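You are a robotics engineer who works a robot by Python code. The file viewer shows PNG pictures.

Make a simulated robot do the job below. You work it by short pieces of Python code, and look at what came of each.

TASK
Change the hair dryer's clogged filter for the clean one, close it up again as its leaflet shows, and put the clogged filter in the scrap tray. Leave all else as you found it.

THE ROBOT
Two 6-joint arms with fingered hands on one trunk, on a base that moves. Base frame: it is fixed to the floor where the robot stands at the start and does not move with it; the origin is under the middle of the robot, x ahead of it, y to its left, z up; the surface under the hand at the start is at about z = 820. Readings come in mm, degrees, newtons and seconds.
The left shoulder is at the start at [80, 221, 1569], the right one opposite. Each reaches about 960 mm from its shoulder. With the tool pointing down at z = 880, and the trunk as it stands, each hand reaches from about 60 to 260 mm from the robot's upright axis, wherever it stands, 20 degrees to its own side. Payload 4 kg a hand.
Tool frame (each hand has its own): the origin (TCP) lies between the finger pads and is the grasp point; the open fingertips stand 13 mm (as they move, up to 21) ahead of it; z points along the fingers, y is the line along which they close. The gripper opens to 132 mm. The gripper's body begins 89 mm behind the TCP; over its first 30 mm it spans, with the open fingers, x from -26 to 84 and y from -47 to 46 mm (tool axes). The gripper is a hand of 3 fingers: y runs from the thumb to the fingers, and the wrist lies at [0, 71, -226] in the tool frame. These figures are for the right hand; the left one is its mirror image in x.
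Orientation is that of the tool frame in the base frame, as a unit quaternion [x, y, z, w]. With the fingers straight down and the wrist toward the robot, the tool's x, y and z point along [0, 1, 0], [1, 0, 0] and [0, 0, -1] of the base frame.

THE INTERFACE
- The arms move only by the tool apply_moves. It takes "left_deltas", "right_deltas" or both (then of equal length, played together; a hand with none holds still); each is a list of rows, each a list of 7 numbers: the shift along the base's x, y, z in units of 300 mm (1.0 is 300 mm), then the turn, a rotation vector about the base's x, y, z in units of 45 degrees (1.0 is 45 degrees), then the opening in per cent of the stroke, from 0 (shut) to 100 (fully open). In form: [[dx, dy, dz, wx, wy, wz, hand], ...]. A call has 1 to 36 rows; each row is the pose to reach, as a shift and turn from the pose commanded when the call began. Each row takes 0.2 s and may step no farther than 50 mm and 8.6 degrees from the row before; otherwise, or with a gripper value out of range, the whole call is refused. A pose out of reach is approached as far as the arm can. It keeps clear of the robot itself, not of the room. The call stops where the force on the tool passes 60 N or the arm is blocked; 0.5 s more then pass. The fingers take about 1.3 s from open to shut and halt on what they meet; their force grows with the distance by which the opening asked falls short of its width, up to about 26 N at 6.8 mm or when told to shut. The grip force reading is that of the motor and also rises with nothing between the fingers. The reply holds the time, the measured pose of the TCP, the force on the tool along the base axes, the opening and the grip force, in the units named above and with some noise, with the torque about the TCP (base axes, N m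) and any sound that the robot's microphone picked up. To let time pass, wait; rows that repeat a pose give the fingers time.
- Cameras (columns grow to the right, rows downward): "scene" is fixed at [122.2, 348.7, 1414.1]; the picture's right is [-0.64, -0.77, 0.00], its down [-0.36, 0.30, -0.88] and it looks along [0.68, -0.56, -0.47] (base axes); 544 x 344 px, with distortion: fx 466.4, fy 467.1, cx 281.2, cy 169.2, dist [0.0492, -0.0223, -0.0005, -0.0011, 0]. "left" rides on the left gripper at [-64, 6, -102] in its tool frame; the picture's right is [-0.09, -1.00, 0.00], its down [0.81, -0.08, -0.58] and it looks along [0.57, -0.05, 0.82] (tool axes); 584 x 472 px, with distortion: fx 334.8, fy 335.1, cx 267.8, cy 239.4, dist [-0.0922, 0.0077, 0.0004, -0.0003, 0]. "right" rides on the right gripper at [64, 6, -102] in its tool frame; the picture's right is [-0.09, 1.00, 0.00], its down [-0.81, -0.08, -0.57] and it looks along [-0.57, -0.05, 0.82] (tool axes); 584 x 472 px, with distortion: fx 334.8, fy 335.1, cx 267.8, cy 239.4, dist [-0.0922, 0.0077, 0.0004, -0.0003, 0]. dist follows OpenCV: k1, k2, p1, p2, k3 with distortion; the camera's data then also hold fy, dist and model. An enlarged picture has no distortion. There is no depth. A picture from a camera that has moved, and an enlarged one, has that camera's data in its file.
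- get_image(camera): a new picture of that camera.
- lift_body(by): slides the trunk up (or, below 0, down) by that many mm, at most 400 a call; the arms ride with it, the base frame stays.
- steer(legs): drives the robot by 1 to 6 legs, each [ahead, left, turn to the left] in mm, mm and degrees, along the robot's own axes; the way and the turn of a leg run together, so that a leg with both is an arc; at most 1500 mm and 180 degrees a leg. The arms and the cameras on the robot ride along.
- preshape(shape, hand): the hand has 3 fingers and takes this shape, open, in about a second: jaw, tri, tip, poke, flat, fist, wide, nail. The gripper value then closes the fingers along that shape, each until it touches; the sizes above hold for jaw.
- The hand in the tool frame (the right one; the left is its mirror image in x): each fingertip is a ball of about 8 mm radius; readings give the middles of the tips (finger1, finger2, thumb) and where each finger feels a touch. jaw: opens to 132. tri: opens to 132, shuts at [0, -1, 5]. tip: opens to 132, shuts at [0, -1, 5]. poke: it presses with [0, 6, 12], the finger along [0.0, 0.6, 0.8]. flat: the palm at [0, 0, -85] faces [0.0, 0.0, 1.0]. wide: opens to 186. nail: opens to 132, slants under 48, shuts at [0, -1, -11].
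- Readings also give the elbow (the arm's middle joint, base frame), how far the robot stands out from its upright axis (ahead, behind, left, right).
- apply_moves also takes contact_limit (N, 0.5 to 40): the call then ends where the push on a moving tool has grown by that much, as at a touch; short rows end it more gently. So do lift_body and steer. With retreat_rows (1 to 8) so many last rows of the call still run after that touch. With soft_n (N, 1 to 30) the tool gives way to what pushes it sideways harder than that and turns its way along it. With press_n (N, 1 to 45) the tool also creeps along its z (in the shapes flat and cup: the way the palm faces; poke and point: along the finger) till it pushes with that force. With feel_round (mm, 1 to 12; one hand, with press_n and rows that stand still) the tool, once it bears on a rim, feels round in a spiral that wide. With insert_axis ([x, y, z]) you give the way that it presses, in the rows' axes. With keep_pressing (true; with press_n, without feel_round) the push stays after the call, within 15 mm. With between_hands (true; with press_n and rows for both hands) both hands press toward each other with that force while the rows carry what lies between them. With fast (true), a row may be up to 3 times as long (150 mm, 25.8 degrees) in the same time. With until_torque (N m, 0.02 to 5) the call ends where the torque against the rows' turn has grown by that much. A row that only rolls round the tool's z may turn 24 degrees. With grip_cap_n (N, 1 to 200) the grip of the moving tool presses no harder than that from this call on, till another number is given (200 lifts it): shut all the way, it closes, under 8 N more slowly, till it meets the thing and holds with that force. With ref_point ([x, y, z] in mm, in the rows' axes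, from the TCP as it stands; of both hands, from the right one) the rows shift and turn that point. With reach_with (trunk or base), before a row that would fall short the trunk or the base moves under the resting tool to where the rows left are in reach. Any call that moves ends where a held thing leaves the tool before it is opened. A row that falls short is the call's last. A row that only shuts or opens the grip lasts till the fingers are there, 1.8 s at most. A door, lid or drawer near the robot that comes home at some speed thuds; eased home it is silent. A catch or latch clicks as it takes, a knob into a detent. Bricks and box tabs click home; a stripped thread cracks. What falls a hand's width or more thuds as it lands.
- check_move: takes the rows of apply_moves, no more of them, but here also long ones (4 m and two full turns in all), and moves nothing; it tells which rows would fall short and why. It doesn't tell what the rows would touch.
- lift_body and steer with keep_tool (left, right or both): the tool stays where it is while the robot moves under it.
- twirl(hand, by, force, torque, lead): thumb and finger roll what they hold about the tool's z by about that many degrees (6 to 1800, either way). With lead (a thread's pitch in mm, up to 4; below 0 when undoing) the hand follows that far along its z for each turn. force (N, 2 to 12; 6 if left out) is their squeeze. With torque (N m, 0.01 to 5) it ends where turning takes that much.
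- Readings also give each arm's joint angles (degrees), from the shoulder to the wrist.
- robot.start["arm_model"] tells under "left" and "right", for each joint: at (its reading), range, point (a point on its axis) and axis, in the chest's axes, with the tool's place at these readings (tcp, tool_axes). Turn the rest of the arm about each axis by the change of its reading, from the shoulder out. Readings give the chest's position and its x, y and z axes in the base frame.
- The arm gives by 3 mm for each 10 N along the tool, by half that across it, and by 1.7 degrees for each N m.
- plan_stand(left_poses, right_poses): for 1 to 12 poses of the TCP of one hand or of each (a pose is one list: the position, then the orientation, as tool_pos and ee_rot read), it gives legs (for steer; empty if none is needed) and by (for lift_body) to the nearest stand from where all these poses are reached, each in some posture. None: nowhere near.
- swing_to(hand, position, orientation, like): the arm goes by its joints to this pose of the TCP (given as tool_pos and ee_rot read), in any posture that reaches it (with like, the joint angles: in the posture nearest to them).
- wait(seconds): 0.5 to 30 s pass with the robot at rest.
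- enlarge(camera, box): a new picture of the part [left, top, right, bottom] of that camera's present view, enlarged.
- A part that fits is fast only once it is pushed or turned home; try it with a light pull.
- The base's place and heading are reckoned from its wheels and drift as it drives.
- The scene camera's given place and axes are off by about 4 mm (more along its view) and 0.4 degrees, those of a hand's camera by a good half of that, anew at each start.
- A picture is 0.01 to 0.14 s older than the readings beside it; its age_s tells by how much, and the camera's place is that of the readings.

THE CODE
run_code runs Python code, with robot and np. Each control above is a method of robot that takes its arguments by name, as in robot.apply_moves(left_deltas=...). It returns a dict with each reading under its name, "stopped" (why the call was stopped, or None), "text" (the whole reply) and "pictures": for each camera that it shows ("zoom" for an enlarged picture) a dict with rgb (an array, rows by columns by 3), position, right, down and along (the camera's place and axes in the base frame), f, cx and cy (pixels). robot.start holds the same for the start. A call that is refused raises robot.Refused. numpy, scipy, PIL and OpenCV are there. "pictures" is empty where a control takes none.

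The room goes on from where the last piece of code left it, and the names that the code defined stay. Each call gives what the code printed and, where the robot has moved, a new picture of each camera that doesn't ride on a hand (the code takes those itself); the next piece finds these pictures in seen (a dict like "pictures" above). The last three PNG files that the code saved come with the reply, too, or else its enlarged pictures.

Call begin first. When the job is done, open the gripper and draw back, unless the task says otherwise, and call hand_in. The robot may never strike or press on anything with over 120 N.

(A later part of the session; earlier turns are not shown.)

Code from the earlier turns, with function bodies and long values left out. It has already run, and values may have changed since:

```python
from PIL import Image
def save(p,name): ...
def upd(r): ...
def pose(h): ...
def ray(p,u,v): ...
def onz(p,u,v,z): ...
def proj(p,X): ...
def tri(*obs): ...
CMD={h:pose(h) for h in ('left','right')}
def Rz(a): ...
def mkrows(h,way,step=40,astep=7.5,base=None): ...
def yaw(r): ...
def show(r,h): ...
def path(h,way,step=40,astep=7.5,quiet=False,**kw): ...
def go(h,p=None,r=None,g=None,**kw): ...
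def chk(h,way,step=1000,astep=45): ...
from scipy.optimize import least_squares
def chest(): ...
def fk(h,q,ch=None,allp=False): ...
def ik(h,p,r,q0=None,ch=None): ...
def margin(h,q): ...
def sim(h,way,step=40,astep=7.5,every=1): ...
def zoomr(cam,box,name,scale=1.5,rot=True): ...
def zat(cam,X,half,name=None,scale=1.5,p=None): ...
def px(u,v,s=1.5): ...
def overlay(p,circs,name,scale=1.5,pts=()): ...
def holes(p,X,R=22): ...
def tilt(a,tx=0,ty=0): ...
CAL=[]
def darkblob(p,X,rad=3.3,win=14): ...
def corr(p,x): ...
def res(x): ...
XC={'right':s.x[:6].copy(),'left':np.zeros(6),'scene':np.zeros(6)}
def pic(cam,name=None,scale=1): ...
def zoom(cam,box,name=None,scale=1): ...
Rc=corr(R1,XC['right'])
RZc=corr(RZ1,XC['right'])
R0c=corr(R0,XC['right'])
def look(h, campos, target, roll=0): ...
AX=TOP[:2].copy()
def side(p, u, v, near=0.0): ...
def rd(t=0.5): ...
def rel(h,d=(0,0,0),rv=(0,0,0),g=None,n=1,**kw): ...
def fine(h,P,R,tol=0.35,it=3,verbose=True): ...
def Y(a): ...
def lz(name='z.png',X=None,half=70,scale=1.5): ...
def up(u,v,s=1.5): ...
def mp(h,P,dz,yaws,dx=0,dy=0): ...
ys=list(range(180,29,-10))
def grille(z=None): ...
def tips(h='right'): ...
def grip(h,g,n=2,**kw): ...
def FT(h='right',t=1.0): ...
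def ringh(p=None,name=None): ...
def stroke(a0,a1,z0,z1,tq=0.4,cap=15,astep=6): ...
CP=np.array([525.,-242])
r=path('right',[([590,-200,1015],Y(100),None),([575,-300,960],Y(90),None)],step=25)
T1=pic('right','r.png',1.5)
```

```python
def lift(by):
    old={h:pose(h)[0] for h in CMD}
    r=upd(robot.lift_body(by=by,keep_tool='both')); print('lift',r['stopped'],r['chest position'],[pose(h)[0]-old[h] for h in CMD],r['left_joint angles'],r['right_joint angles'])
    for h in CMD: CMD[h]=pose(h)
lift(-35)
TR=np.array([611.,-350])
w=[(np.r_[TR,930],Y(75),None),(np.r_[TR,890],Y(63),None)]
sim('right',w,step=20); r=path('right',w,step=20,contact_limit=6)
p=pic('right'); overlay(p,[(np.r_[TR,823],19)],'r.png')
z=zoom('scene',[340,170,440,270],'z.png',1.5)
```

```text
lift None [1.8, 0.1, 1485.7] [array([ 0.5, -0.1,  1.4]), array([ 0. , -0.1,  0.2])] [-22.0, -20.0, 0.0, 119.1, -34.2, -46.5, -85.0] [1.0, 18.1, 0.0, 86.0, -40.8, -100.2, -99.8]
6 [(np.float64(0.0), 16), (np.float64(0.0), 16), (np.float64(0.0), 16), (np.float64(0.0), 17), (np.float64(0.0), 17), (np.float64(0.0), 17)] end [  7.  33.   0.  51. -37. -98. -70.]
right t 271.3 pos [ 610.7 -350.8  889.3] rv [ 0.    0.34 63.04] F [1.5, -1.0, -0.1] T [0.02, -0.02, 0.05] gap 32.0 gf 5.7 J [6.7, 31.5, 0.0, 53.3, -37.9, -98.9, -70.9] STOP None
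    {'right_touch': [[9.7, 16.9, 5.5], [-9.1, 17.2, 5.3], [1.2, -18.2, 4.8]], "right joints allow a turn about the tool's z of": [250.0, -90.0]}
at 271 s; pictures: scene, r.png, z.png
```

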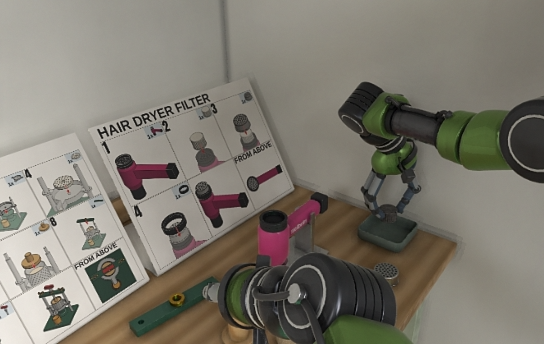

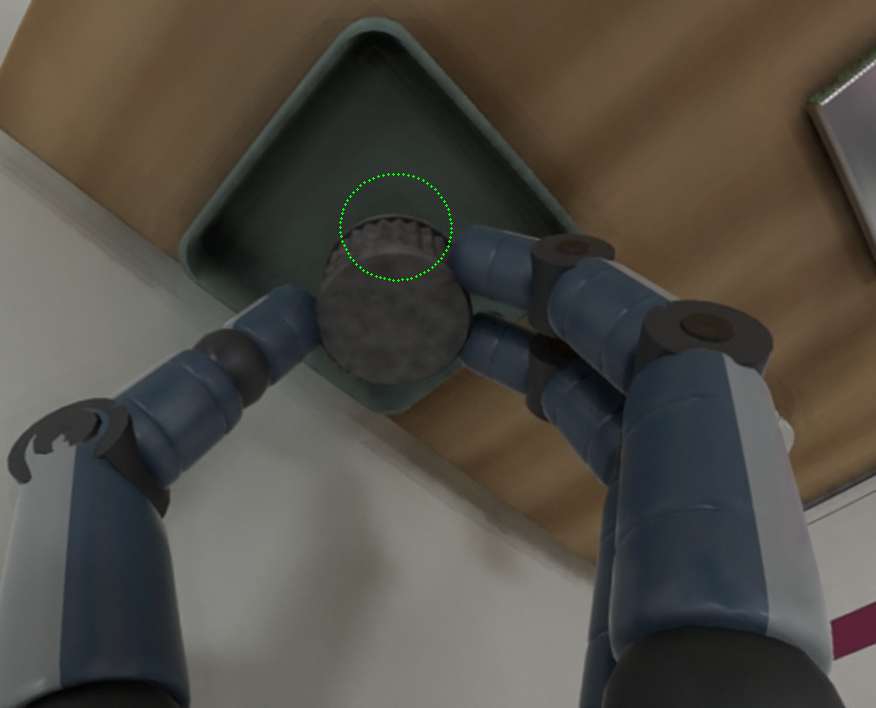

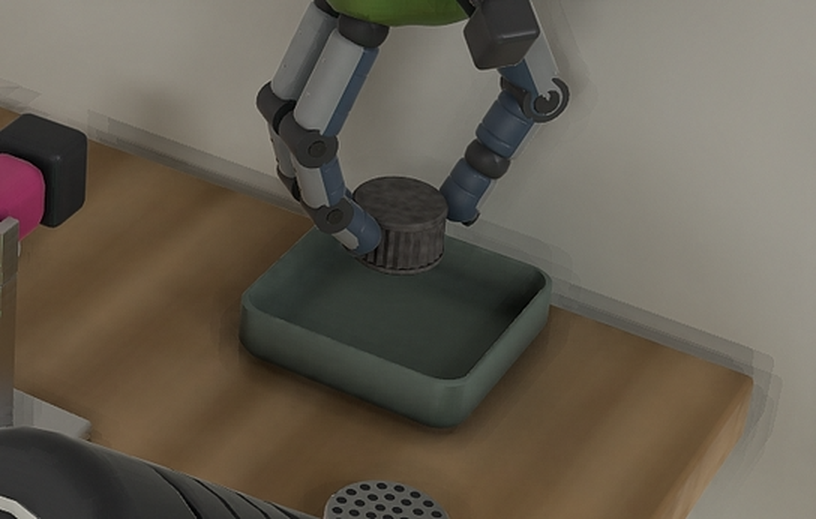

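```python
TR=np.array([610.,-353])
r=go('right',np.r_[TR,860],step=10,contact_limit=3,quiet=True); print(r['stopped'])
if not r['stopped']: r=go('right',np.r_[TR,840],step=2,contact_limit=2.5,quiet=True); print(r['stopped'])
FT(); z=zoom('scene',[340,170,440,270],'z0.png',1.3)
if 842<pose('right')[0][2]<852:
    grip('right',29,2); grip('right',37,2)
    r=go('right',CMD['right'][0]+[0,0,60],step=10,contact_limit=4)
    z=zoom('scene',[340,170,440,270],'z1.png',1.3); pic('right','r.png',1.2)
```

```text
None
stopped in row 9 (right hand): the force on the tool changed by as much as was asked; the commanded pose now lies on the row's line, as far along as the tool got
  pos [ 609.2 -352.8  847.3] yaw [-0.09  0.43 62.82] F [-0.6 -0.3  0.4] Ftool [ 0.4  -0.54 -0.4 ] T [ 0.   -0.02  0.02] gap 32.8 gf 6.0 {'right_touch': [[9.1, 15.8, 4.1], [-10.2, 17.6, 5.3], [-0.1, -18.6, 4.0]]}
right t 280.9 pos [ 608.7 -354.3  907.2] rv [-0.17  0.34 62.82] F [-0.2, -0.9, 0.1] T [0.0, 0.0, 0.02] gap 49.2 gf 0.0 J [7.0, 30.5, 0.0, 57.8, -38.3, -101.6, -73.3] STOP None
    {"right joints allow a turn about the tool's z of": [40.0, -90.0]}
at 281 s; pictures: scene, z0.png, z1.png, r.png
```

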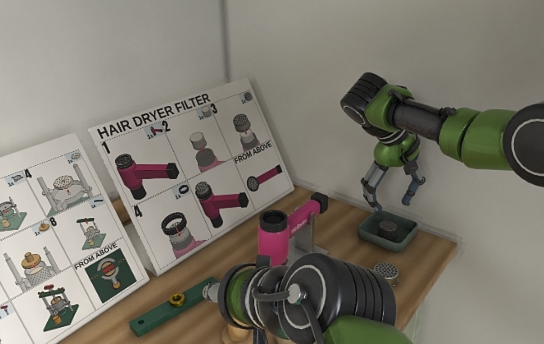

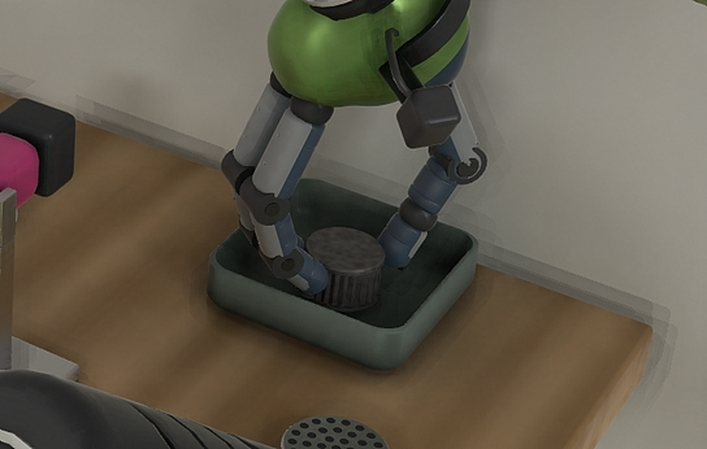

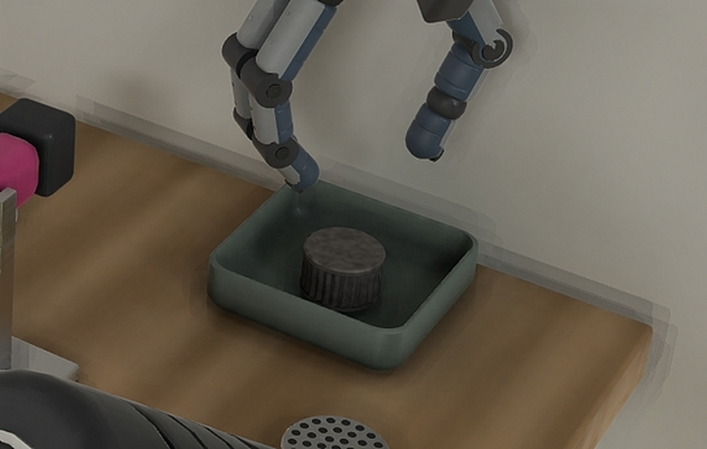

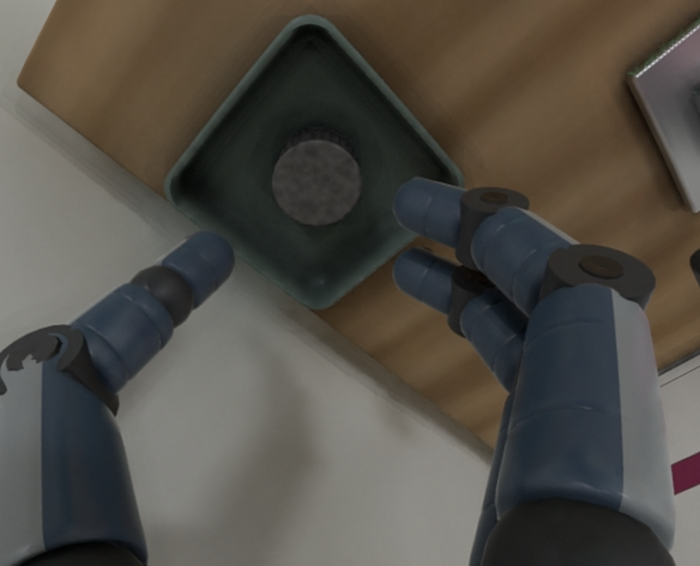

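```python
w=[([610,-345,950],Y(80),None),([640,-310,1000],Y(105),None),([720,-280,1000],Y(115),38)]
sim('right',w,step=25); r=path('right',w,step=25)
A1=pic('right','r0.png',1.5)
c0,C0=chest(); print(c0)
print(' '*22+''.join('%4d'%a for a in ys))
for dz in (-150,-180,-200,-220):
  q,e=ik('left',*pose('left'),None,(c0+[0,0,dz],C0)); print('left',q.round(0),margin('left',q),fk('left',q,(c0+[0,0,dz],C0),True)[2][3])
  for P in ([768,-266,843],[768,-266,1000]): print('%4d'%dz,'%-17s'%P,mp('right',P,dz,ys))
  q,e=ik('right',np.array([768,-266,843.]),Y(105),None,(c0+[0,0,dz],C0)); print('right',q.round(0),np.array(fk('right',q,(c0+[0,0,dz],C0),True)[2])[[3,5]])
```

```text
11 [(np.float64(0.0), 15), (np.float64(0.0), 16), (np.float64(0.0), 17), (np.float64(0.0), 18), (np.float64(0.0), 20), (np.float64(0.0), 22), (np.float64(0.0), 24), (np.float64(0.0), 26), (np.float64(0.0), 29), (np.float64(0.0), 32), (np.float64(0.0), 35)] end [  -0.   40.    0.   57.  -36.  -80. -113.]
right t 283.6 pos [ 718.6 -282.4  999.9] rv [  0.19   0.   114.96] F [0.0, 0.1, 0.8] T [0.02, -0.01, 0.01] gap 50.2 gf 0.1 J [-0.3, 38.4, 0.0, 60.0, -36.2, -81.2, -114.6] STOP None
    {"right joints allow a turn about the tool's z of": [50.0, -50.0]}
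[   3.5    0.1 1485.1]
                       180 170 160 150 140 130 120 110 100  90  80  70  60  50  40  30
left [ -22.  -12.    0.  139.  -25.  -71. -101.] 8.165350905734783 [ 40.03 236.8  960.51]
-150 [768, -266, 843]   -13   0  13  26  33  29  22  10   x   x   x   x   x   x   x   x
-150 [768, -266, 1000]  -11  -1   8  18  28  29  25  22  18  14  11   x   x   x   x   x
right [ -2.  62.   0.  12. -42. -70. -90.] [[ 427.5  -208.46 1196.26]
 [ 747.17 -197.9  1069.21]]
left [ -22.   -9.    0.  142.  -25.  -77. -104.] 5.046433038562554 [ 59.66 228.89 928.83]
-180 [768, -266, 843]   -12   0  12  24  36  35  29  22   8   x   x   x   x   x   x   x
-180 [768, -266, 1000]  -11  -1   7  17  26  26  23  19  15  11   8   7   x   x   x   x
right [ -2.  57.   0.  29. -40. -78. -97.] [[ 411.63 -208.94 1131.53]
 [ 749.8  -197.69 1068.59]]
left [ -22.   -6.    0.  144.  -24.  -81. -106.] 3.183051024737779 [ 75.11 222.68 908.35]
-200 [768, -266, 843]   -12   0  11  23  34  38  33  27  17   x   x   x   x   x   x   x
-200 [768, -266, 1000]  -11  -2   7  16  25  24  21  17  13  10   6   5   x   x   x   x
right [  -2.   55.    0.   35.  -39.  -82. -100.] [[ 407.67 -209.08 1104.1 ]
 [ 749.8  -197.69 1068.59]]
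left [ -22.   -3.    0.  145.  -24.  -85. -108.] 1.50762750368375 [ 92.46 215.69 888.69]
-220 [768, -266, 843]   -12   0  10  22  33  39  35  30  22   9   x   x   x   x   x   x
-220 [768, -266, 1000]  -11  -2   6  16  25  22  19  15  12   8   5   3   x   x   x   x
right [  -2.   55.    0.   39.  -39.  -85. -103.] [[ 406.06 -209.14 1081.21]
 [ 749.8  -197.69 1068.6 ]]
at 284 s; pictures: scene, r0.png
```

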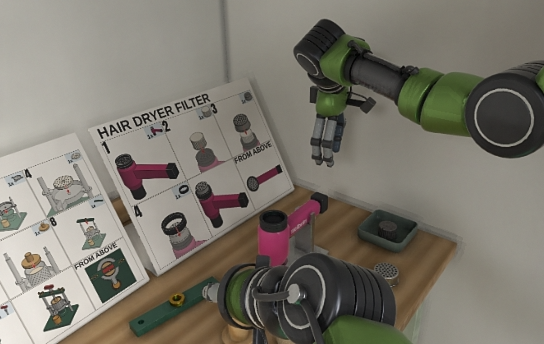

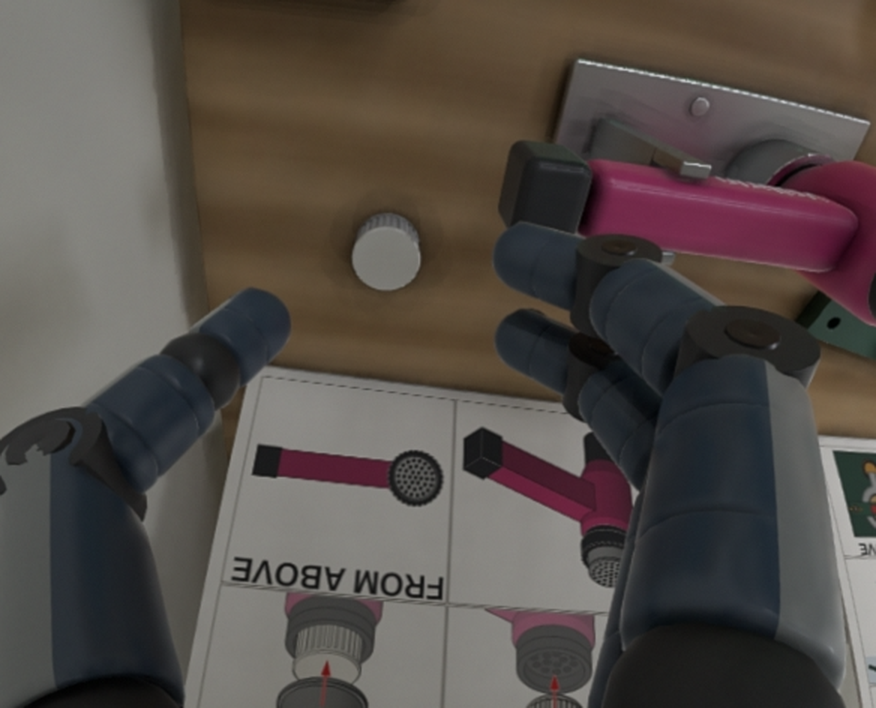

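```python
print('filter',onz(A1,*px(386,258),844), onz(T1,*px(474,484),844), onz(RZc,*px(100,479,1.7),844))
print('dia',np.linalg.norm(onz(A1,*px(352,258),843)-onz(A1,*px(421,258),843)))
lift(-190)
FC=np.array([768.,-267])
w=[(np.r_[FC,990],Y(106),None)]; sim('right',w); r=path('right',w,step=20)
A2=pic('right','r0.png',1.5)
z=zoom('scene',[270,130,370,230],'z1.png',1.5)
```

```text
filter [ 769.21 -269.64  844.  ] [ 765.69 -268.22  844.  ] [ 768.69 -266.83  844.  ]
dia 37.96212068135469
lift None [3.5, 1.2, 1296.1] [array([-0.2,  0.2,  0.8]), array([ 1.2, -0.3,  1.5])] [-22.0, -8.4, 0.0, 143.9, -24.6, -78.5, -104.9] [-0.3, 47.3, 0.0, 76.6, -36.6, -101.7, -129.5]
2 [(np.float64(0.0), 16), (np.float64(0.0), 18)] end [  -2.   58.    0.   53.  -39.  -97. -114.]
right t 288.1 pos [ 766.7 -265.8  990. ] rv [ -0.09   0.09 106.44] F [-0.7, 0.5, -0.3] T [-0.02, 0.0, 0.02] gap 50.2 gf 0.1 J [-2.0, 56.3, 0.0, 56.4, -39.1, -98.3, -115.3] STOP None
    {"right joints allow a turn about the tool's z of": [40.0, -60.0]}
at 288 s; pictures: scene, r0.png, z1.png
```

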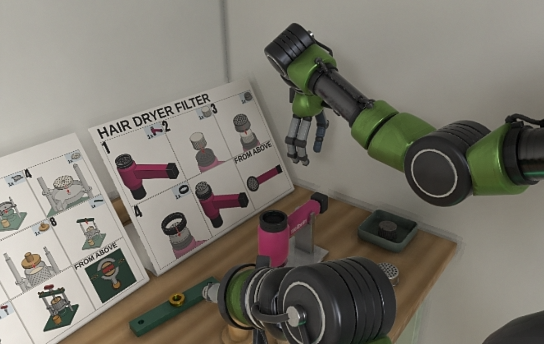

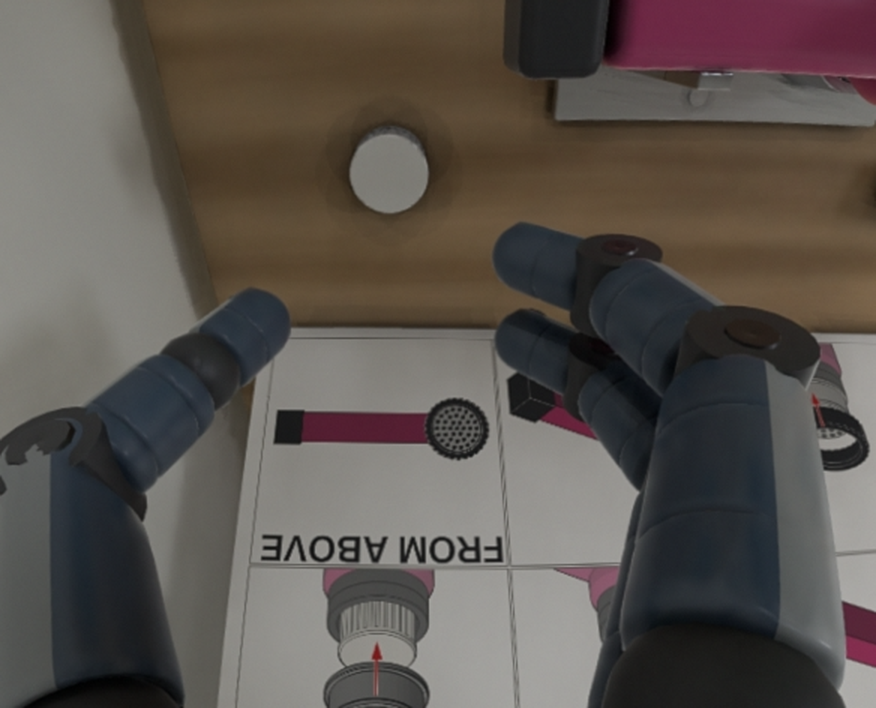

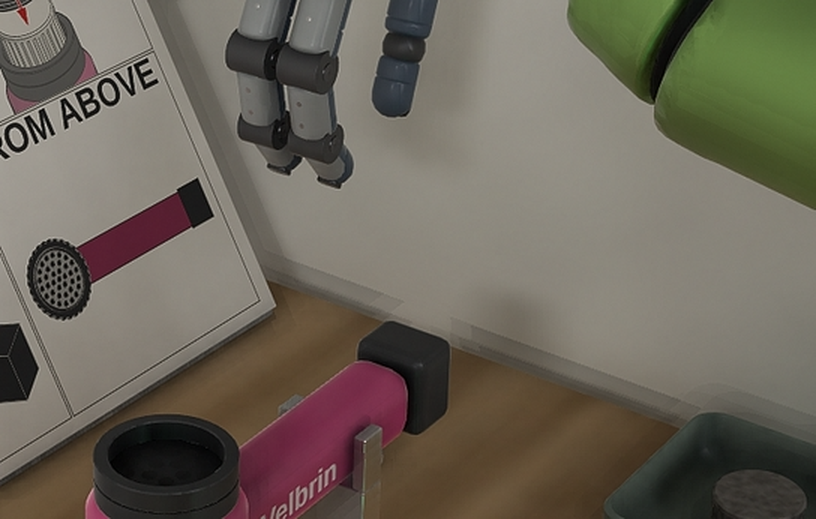

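```python
print('filter',onz(A2,*px(389,173),844))
c1=tri((A2,*px(523,73)),(RZc,*px(143,484,1.7)))
c2=tri((A2,*px(597,72)),(RZc,*px(230,486,1.7)),(A1,*px(574,231)))
print(c1,c2)
FC=np.array([768.3,-267.8])
for z in (915,925,935):
    print(z,[Y(106).inv().apply(onz(A2,*px(*uv),z)-np.r_[FC,845]) for uv in [(506,62),(523,76),(597,76),(800,74)]])
LZ4=lz('z.png',X=np.r_[FC,1050],half=110)
```

```text
filter [ 768.5  -268.83  844.  ]
(array([ 710.82, -238.46,  926.82]), [0.1, 0.1]) (array([ 704.13, -217.13,  925.32]), [1.5, 1.6, 3.0])
915 [array([ 49.5 ,  41.14, -70.  ]), array([ 45.21,  46.47, -70.  ]), array([ 44.  ,  69.75, -70.  ]), array([ 43.18, 137.83, -70.  ])]
925 [array([ 50.3 ,  39.35, -80.  ]), array([ 46.26,  44.38, -80.  ]), array([ 45.12,  66.31, -80.  ]), array([ 44.35, 130.44, -80.  ])]
935 [array([ 51.1 ,  37.57, -90.  ]), array([ 47.3 ,  42.28, -90.  ]), array([ 46.24,  62.86, -90.  ]), array([ 45.51, 123.05, -90.  ])]
at 288 s; pictures: z.png
```

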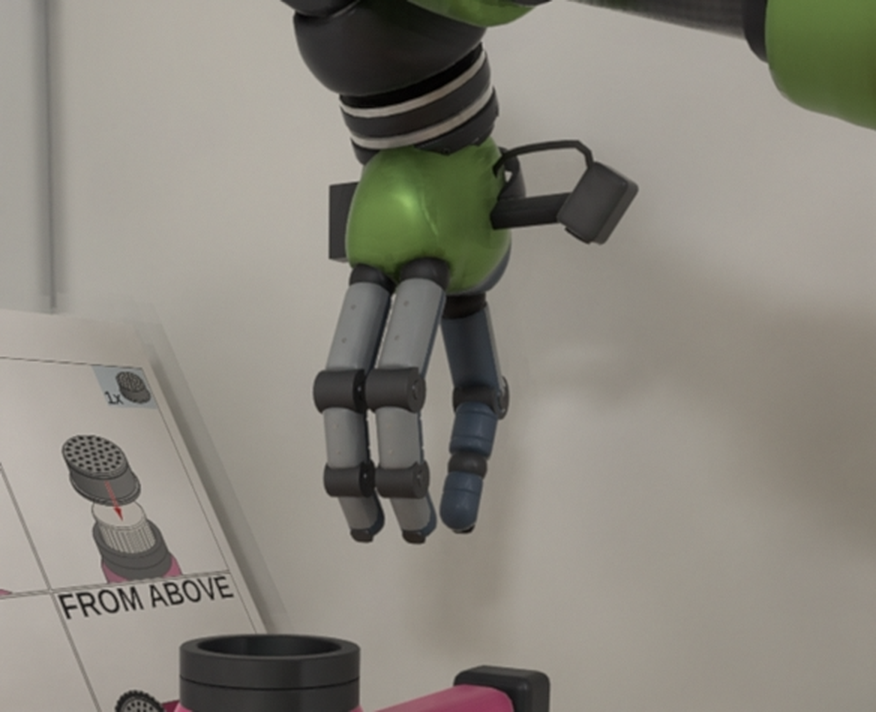

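```python
FC=np.array([768.3,-268.3])
r=go('right',np.r_[FC,875],Y(106),42,step=12,contact_limit=3)
A3=zat('right',np.r_[FC,840],110); overlay(A3,[(np.r_[FC,844],18.7)],'z.png')
z=zoom('scene',[270,130,370,230],'z1.png',1.5)
```

```text
right t 293.3 pos [ 768.9 -267.7  875.4] rv [ -0.19   0.   106.55] F [0.0, 0.2, 0.1] T [0.03, 0.01, 0.0] gap 55.4 gf 0.0 J [-1.9, 52.8, 0.0, 44.2, -38.7, -85.9, -105.5] STOP None
    {"right joints allow a turn about the tool's z of": [20.0, -60.0]}
at 293 s; pictures: scene, z.png, z1.png
```

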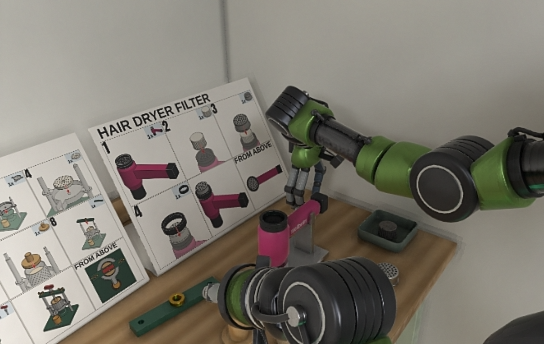

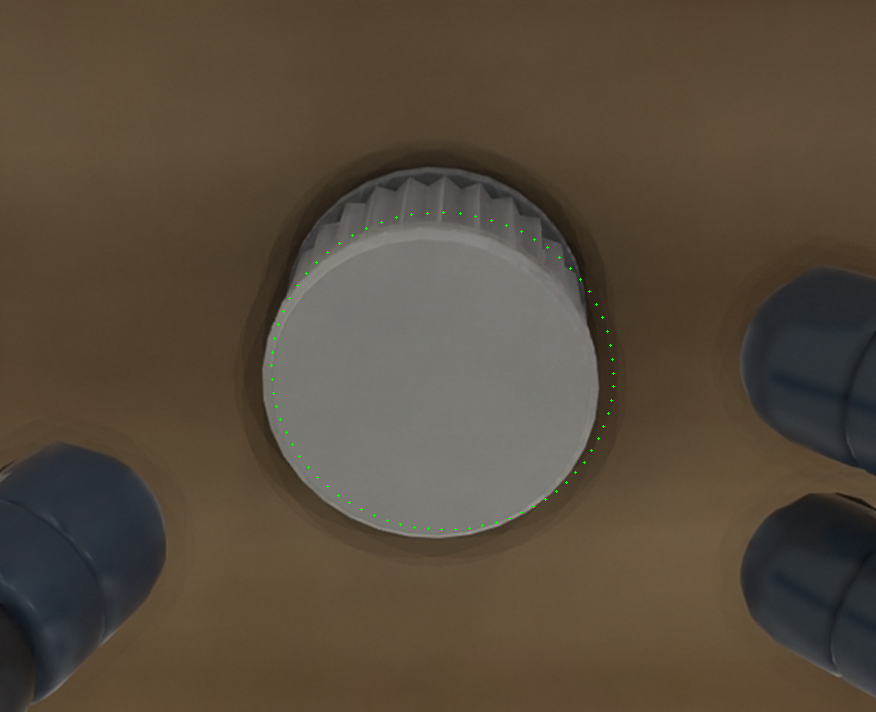

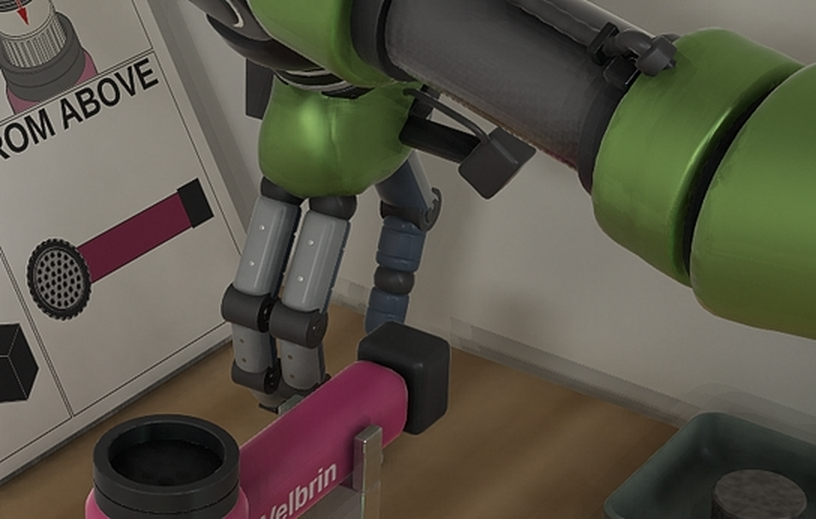

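```python
FC=np.array([769.7,-269.7])
r=go('right',np.r_[FC,845],step=6,contact_limit=3)
if not r['stopped']:
    grip('right',34); grip('right',0,4,grip_cap_n=7); FT()
    pic('right','r0.png',1.5)
    r=go('right',np.r_[FC,860],step=4,contact_limit=3); FT()
    pic('right','r1.png',1.5)
```

```text
right t 295.2 pos [ 771.  -268.6  844.6] rv [ -0.19   0.   106.44] F [0.4, -0.5, -0.7] T [0.01, 0.01, 0.03] gap 55.4 gf 0.1 J [-1.8, 53.6, 0.0, 37.6, -39.1, -81.3, -101.9] STOP None
    {"right joints allow a turn about the tool's z of": [10.0, -60.0]}
  pos [ 770.9 -268.5  844.6] yaw [ -0.19   0.   106.44] F [ 0.8 -0.4 -0.5] Ftool [-0.65 -0.61  0.5 ] T [ 0.02 -0.03  0.01] gap 31.0 gf 5.9 {'right_touch': [[7.8, 18.5, 5.0], [-9.1, 19.7, 5.4], [0.8, -17.6, 3.4]]}
right t 299.9 pos [ 770.7 -269.2  859.6] rv [ -0.19   0.   106.44] F [0.8, 0.6, -0.3] T [0.01, -0.03, -0.01] gap 32.1 gf 6.4 J [-1.8, 53.5, 0.0, 40.1, -38.8, -83.2, -103.5] STOP None
    {'right_touch': [[8.5, 18.2, 5.0], [-9.1, 18.4, 5.0], [1.4, -16.2, 4.2]], "right joints allow a turn about the tool's z of": [10.0, -60.0]}
  pos [ 770.9 -269.   859.6] yaw [ -0.19   0.   106.44] F [ 0.2  0.  -0.4] Ftool [-0.19 -0.06  0.4 ] T [-0.01 -0.04 -0.01] gap 32.1 gf 6.9 {'right_touch': [[9.0, 18.0, 4.7], [-9.4, 19.1, 5.0], [1.2, -17.5, 3.7]]}
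at 301 s; pictures: scene, r0.png, r1.png
```

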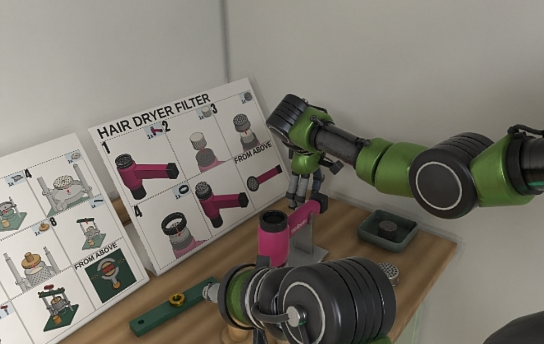

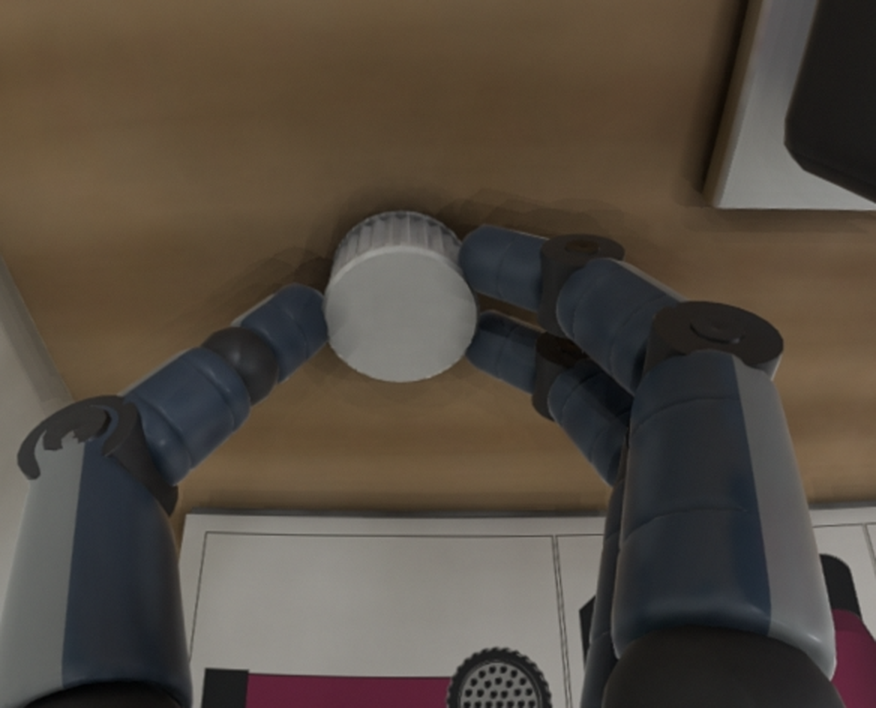

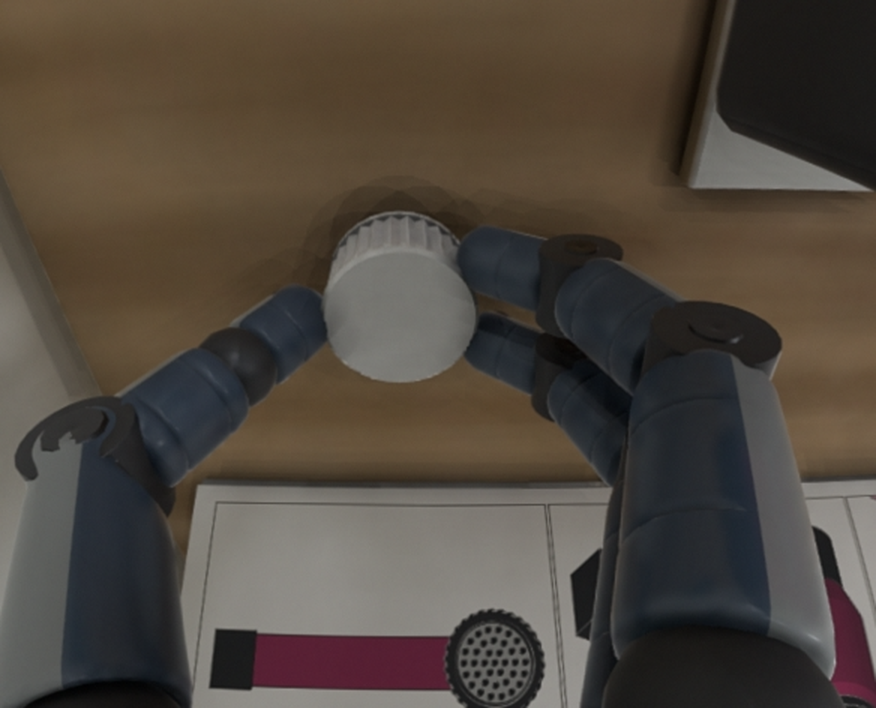

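```python
r=go('right',np.r_[FC,985],step=15,contact_limit=4)
w=[([700,-250,995],Y(112),None)]; sim('right',w); r=path('right',w,step=20)
lift(225)
w=[([670,-150,1010],Y(95),None),(np.r_[AX,1010],Y(86),None),(np.r_[AX,995],None,None)]; sim('right',w); r=path('right',w,step=20)
LZ=lz('z.png',X=np.r_[AX,965],half=55); RZ=zat('right',np.r_[AX,975],100,'z1.png')
```

```text
right t 306.3 pos [ 768.9 -268.6  983.3] rv [ -0.19   0.   106.44] F [-0.8, 0.0, 0.6] T [-0.01, 0.0, -0.03] gap 31.7 gf 4.7 J [-1.8, 56.5, 0.0, 55.2, -38.9, -97.3, -114.7] STOP None
    {'right_touch': [[7.9, 18.1, 5.2], [-8.3, 18.1, 4.7], [1.1, -17.8, 3.9]], "right joints allow a turn about the tool's z of": [40.0, -60.0]}
2 [(np.float64(0.0), 14), (np.float64(0.0), 10)] end [  -3.   45.    0.   79.  -39. -105. -126.]
right t 307.5 pos [ 698.3 -248.9  993.5] rv [ -0.1   -0.48 112.01] F [-0.5, 0.1, -1.1] T [0.0, -0.03, 0.0] gap 31.4 gf 7.0 J [-3.5, 44.2, 0.0, 81.3, -39.0, -105.9, -126.2] STOP None
    {'right_touch': [[8.8, 18.2, 4.7], [-9.4, 19.3, 5.0], [0.7, -17.1, 4.3]], "right joints allow a turn about the tool's z of": [20.0, -50.0]}
lift None [3.0, 0.2, 1519.8] [array([ 1.1,  0.3, -2. ]), array([ 1.4, -0.1, -1.4])] [-22.1, -20.1, 0.0, 113.2, -37.9, -41.7, -79.9] [-3.5, 35.0, 0.0, 58.9, -37.8, -81.1, -106.8]
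6 [(np.float64(0.0), 28), (np.float64(0.0), 22), (np.float64(0.0), 16), (np.float64(0.0), 13), (np.float64(0.0), 10), (np.float64(0.0), 12)] end [ -19.   43.    0.   45.  -37. -103.  -70.]
right t 314.4 pos [659.8 -83.8 995.8] rv [-0.18  0.18 85.99] F [1.1, 0.0, -0.3] T [0.0, -0.01, 0.0] gap 31.3 gf 6.8 J [-19.7, 41.3, 0.0, 48.3, -37.7, -104.5, -71.2] STOP None
    {'right_touch': [[9.5, 18.1, 5.3], [-9.8, 19.4, 5.4], [0.9, -17.0, 4.2]], "right joints allow a turn about the tool's z of": [40.0, -100.0]}
at 314 s; pictures: scene, z.png, z1.png
```

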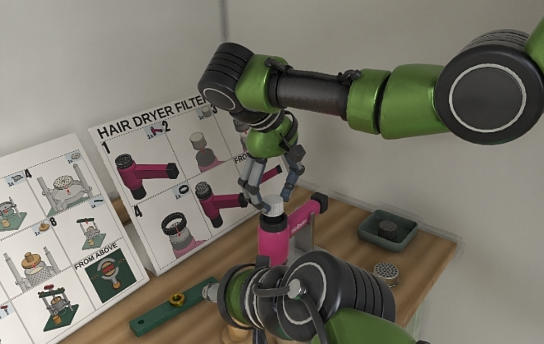

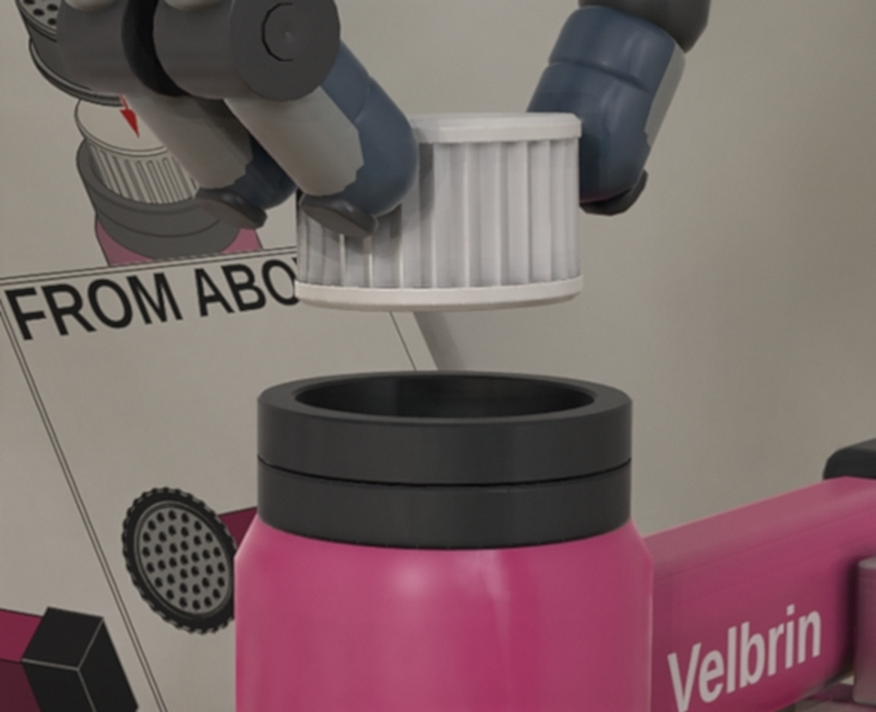

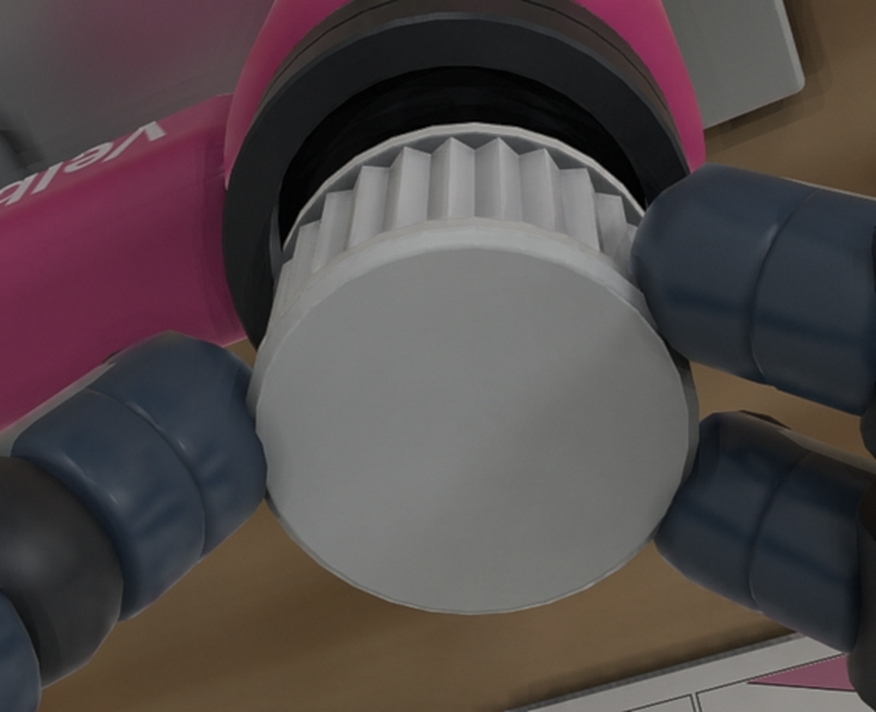

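```python
def fitc(p,pts,z,r=None,s=1.5):
    W=np.array([onz(p,*px(u,v,s),z)[:2] for u,v in pts])
    c0=W.mean(0)
    o=np.array(p['position'])[:2]; 
    if r is None:
        A=np.c_[2*W,np.ones(len(W))]; x=np.linalg.lstsq(A,(W**2).sum(1),rcond=None)[0]; return x[:2],np.sqrt(x[2]+x[:2]@x[:2])
    x=least_squares(lambda c:np.linalg.norm(W-c,axis=1)-r,fitc(p,pts,z,None,s)[0]); return x.x,x.fun
bore=[(465,66),(400,77),(330,118),(290,170),(279,215),(540,78),(600,116),(635,165)]
neck=[(465,13),(222,225),(235,160),(290,78),(370,28),(560,30),(640,88),(686,160),(240,320)]
fb=[(472,122),(400,136),(340,172),(300,218),(540,133),(600,166),(640,208)]
ft=[(472,614),(247,415),(699,425),(330,570),(620,567),(380,232),(560,234)]
print('bore',fitc(RZ,bore,957.5),fitc(RZ,bore,957.5,20.2))
print('neck',fitc(RZ,neck,957.5),fitc(RZ,neck,957.5,24.7))
print('fb',fitc(RZ,fb,972.3),fitc(RZ,fb,972.3,18.8))
print('ft',fitc(RZ,ft,994),fitc(RZ,ft,994,18.8))
for nm,uv,nr in [('fbL',(295,290),0),('fbR',(582,283),0),('fb front',(438,311),18),('ft front',(480,122),18),('neckL',(258,410),0),('neckR',(632,410),0),('neck top front',(445,418),25)]:
    print(nm,side(LZ,*up(*uv),nr))
```

```text
bore (array([657.23, -80.4 ]), np.float64(19.427380082847037)) (array([658.22, -80.4 ]), array([ 0.1 ,  0.08,  0.05,  0.02, -0.46,  0.21, -0.03, -0.51]))
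neck (array([657.3 , -80.87]), np.float64(24.470755408677803)) (array([657.59, -80.81]), array([-0.09, -0.08,  0.01,  0.04,  0.05,  0.16, -0.13, -0.23, -0.22]))
fb (array([656.68, -79.43]), np.float64(18.24518262912243)) (array([657.35, -79.52]), array([ 0.17,  0.05, -0.11, -0.12,  0.11, -0.08, -0.17]))
ft (array([656.73, -79.44]), np.float64(18.527879637741425)) (array([656.7 , -79.44]), array([-0.14, -0.49, -0.39, -0.21, -0.23, -0.1 , -0.33]))
fbL [-18.41 972.89]
fbR [ 19.34 973.92]
fb front [  0.39 972.21]
ft front [  5.52 995.73]
neckL [-23.39 956.91]
neckR [ 26.15 957.05]
neck top front [  1.28 959.77]
at 314 s; pictures: none, as the robot has not moved
```

```python
T=AX+[0.1,-1.1]
r=go('right',np.r_[T,984],step=3,contact_limit=2)
LZ=lz('z.png',X=np.r_[AX,965],half=55); RZ=zat('right',np.r_[AX,965],100,'z1.png')
```

```text
right t 315.9 pos [659.1 -84.  985.8] rv [-0.36  0.18 85.99] F [-0.5, -0.5, 0.6] T [-0.01, 0.01, 0.03] gap 31.3 gf 6.5 J [-19.7, 41.6, 0.0, 46.0, -37.5, -102.9, -69.9] STOP None
    {'right_touch': [[8.7, 17.8, 4.8], [-9.8, 18.3, 5.4], [0.8, -16.0, 3.2]], "right joints allow a turn about the tool's z of": [30.0, -100.0]}
at 316 s; pictures: scene, z.png, z1.png
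```

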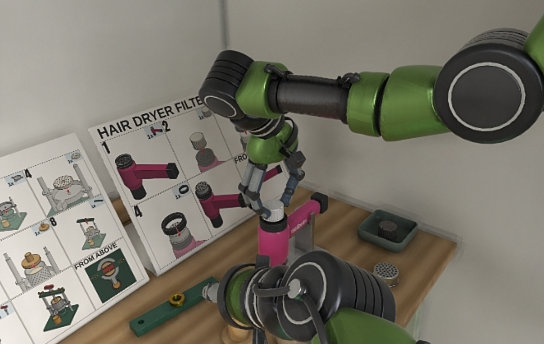

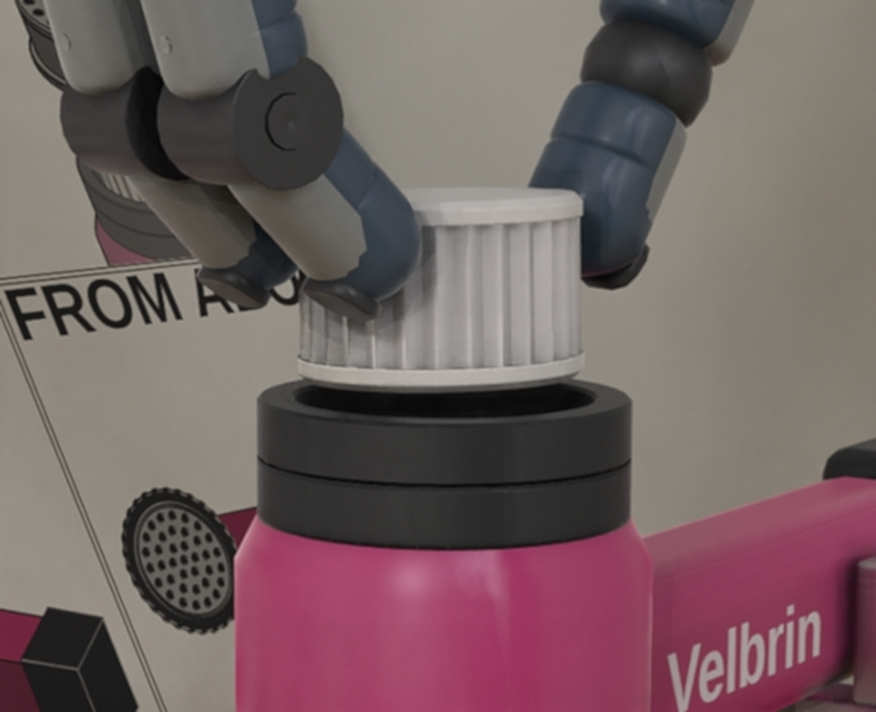

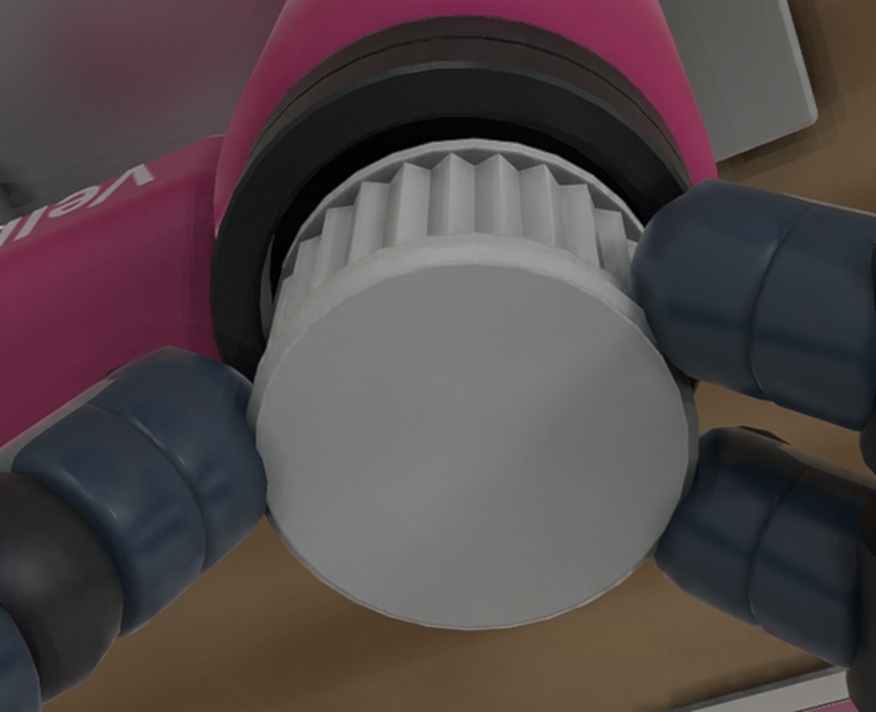

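```python
T=T+[-0.1,-0.4]
r=go('right',np.r_[T,971],step=1.5,contact_limit=2.5,quiet=True); print(r['stopped']); FT()
LZ=lz('z.png',X=np.r_[AX,965],half=55)
```

```text
stopped in row 9 (right hand): the force on the tool changed by as much as was asked; the commanded pose now lies on the row's line, as far along as the tool got
  pos [658.8 -82.8 974. ] yaw [-0.27  0.09 85.99] F [ 0.4 -0.4  1.9] Ftool [-0.43 -0.38 -1.9 ] T [0.03 0.01 0.02] gap 31.3 gf 7.0 {'right_touch': [[8.8, 17.1, 5.3], [-9.4, 17.9, 4.6], [1.0, -17.0, 3.9]]}
at 319 s; pictures: scene, z.png
```

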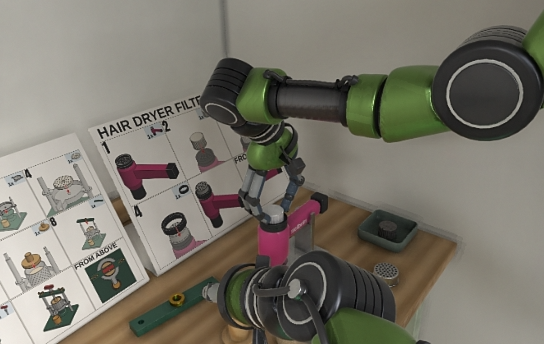

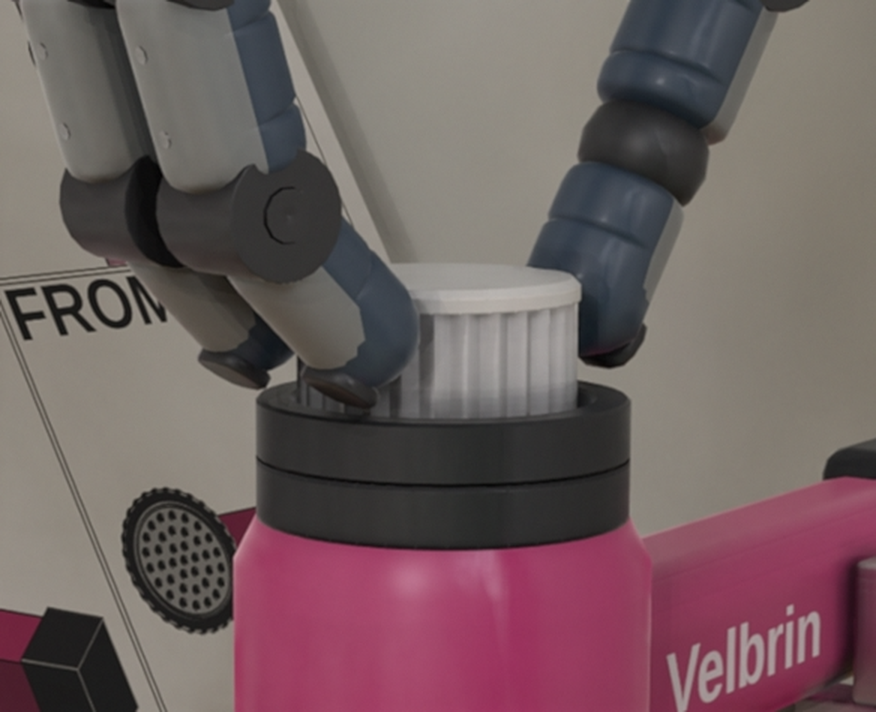

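```python
rel('right',[-0.2,-0.5,0.3]); 
grip('right',28,2); grip('right',42,2)
CMD['right']=(np.r_[T,974],Y(86))
r=go('right',np.r_[T,1000],step=6,contact_limit=3)
LZ=lz('z.png',X=np.r_[AX,965],half=55); RZ=zat('right',np.r_[AX,965],90,'z1.png')
```

```text
right t 323.3 pos [659.7 -85.9 999.3] rv [-0.27  0.09 85.99] F [0.5, -0.7, 0.0] T [-0.01, 0.0, 0.02] gap 54.3 gf 0.2 J [-19.6, 40.9, 0.0, 49.6, -37.9, -105.1, -71.8] STOP None
    {"right joints allow a turn about the tool's z of": [50.0, -100.0]}
at 323 s; pictures: scene, z.png, z1.png
```

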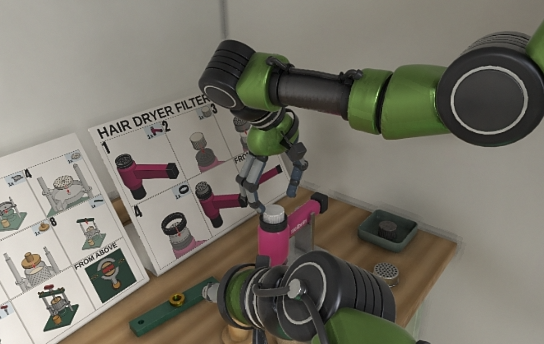

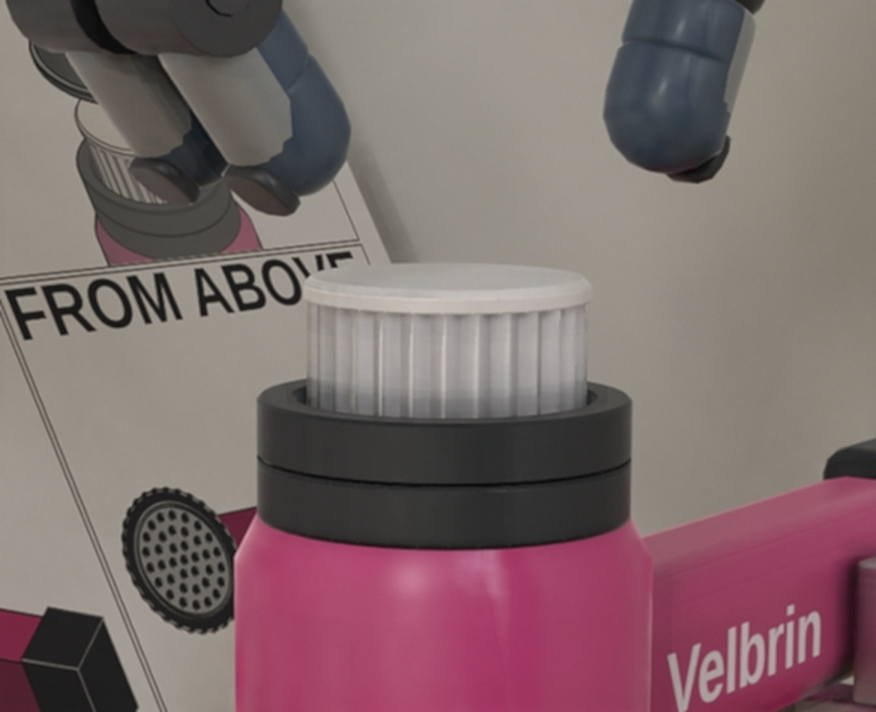

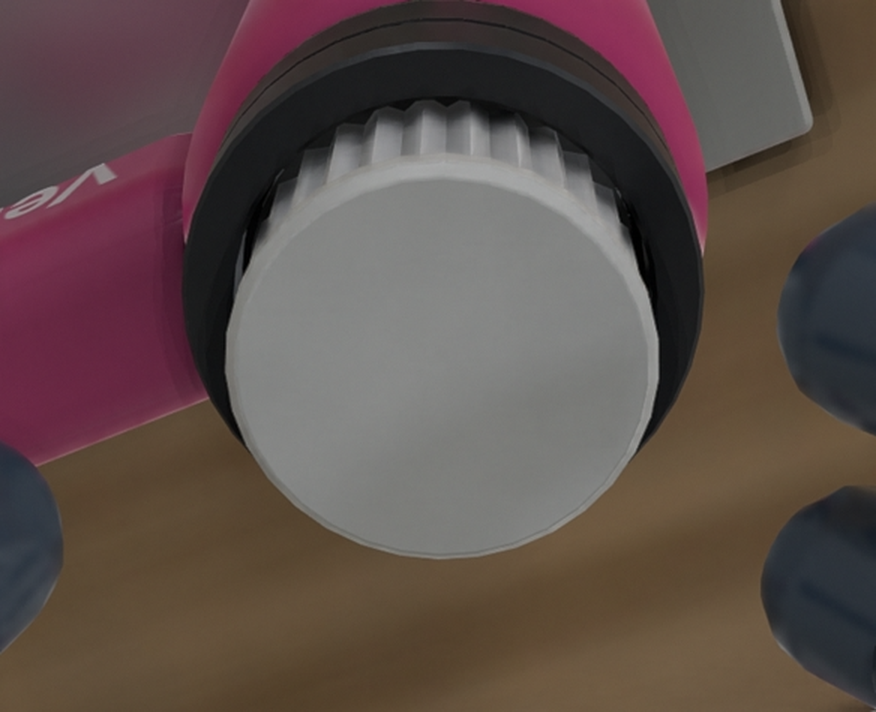

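```python
r=path('right',[(np.r_[T,1015],None,50),(np.r_[CP,1015],Y(140),None),(np.r_[CP,865],None,None)],step=25)
X=np.r_[CP,839.5]; p=zat('right',X,90); c,n,d,W=holes(p,X); Xc=onz(p,*c,839.5); print(Xc,n,d,pose('right')[0]-CMD['right'][0])
overlay(p,[(X,22.2)],'z.png')
```

```text
right t 327.1 pos [ 525.4 -246.3  865.8] rv [ -0.11   0.11 140.05] F [-0.3, 0.5, 0.2] T [-0.02, 0.01, -0.02] gap 66.2 gf 0.0 J [-3.2, 1.9, 0.0, 85.3, -30.8, -59.5, -127.7] STOP None
    {"right joints allow a turn about the tool's z of": [110.0, -30.0]}
[ 523.42 -242.91  839.5 ] 37 0.009414610340149248 [ 0.4 -4.3  0.8]
at 327 s; pictures: scene, z.png
```

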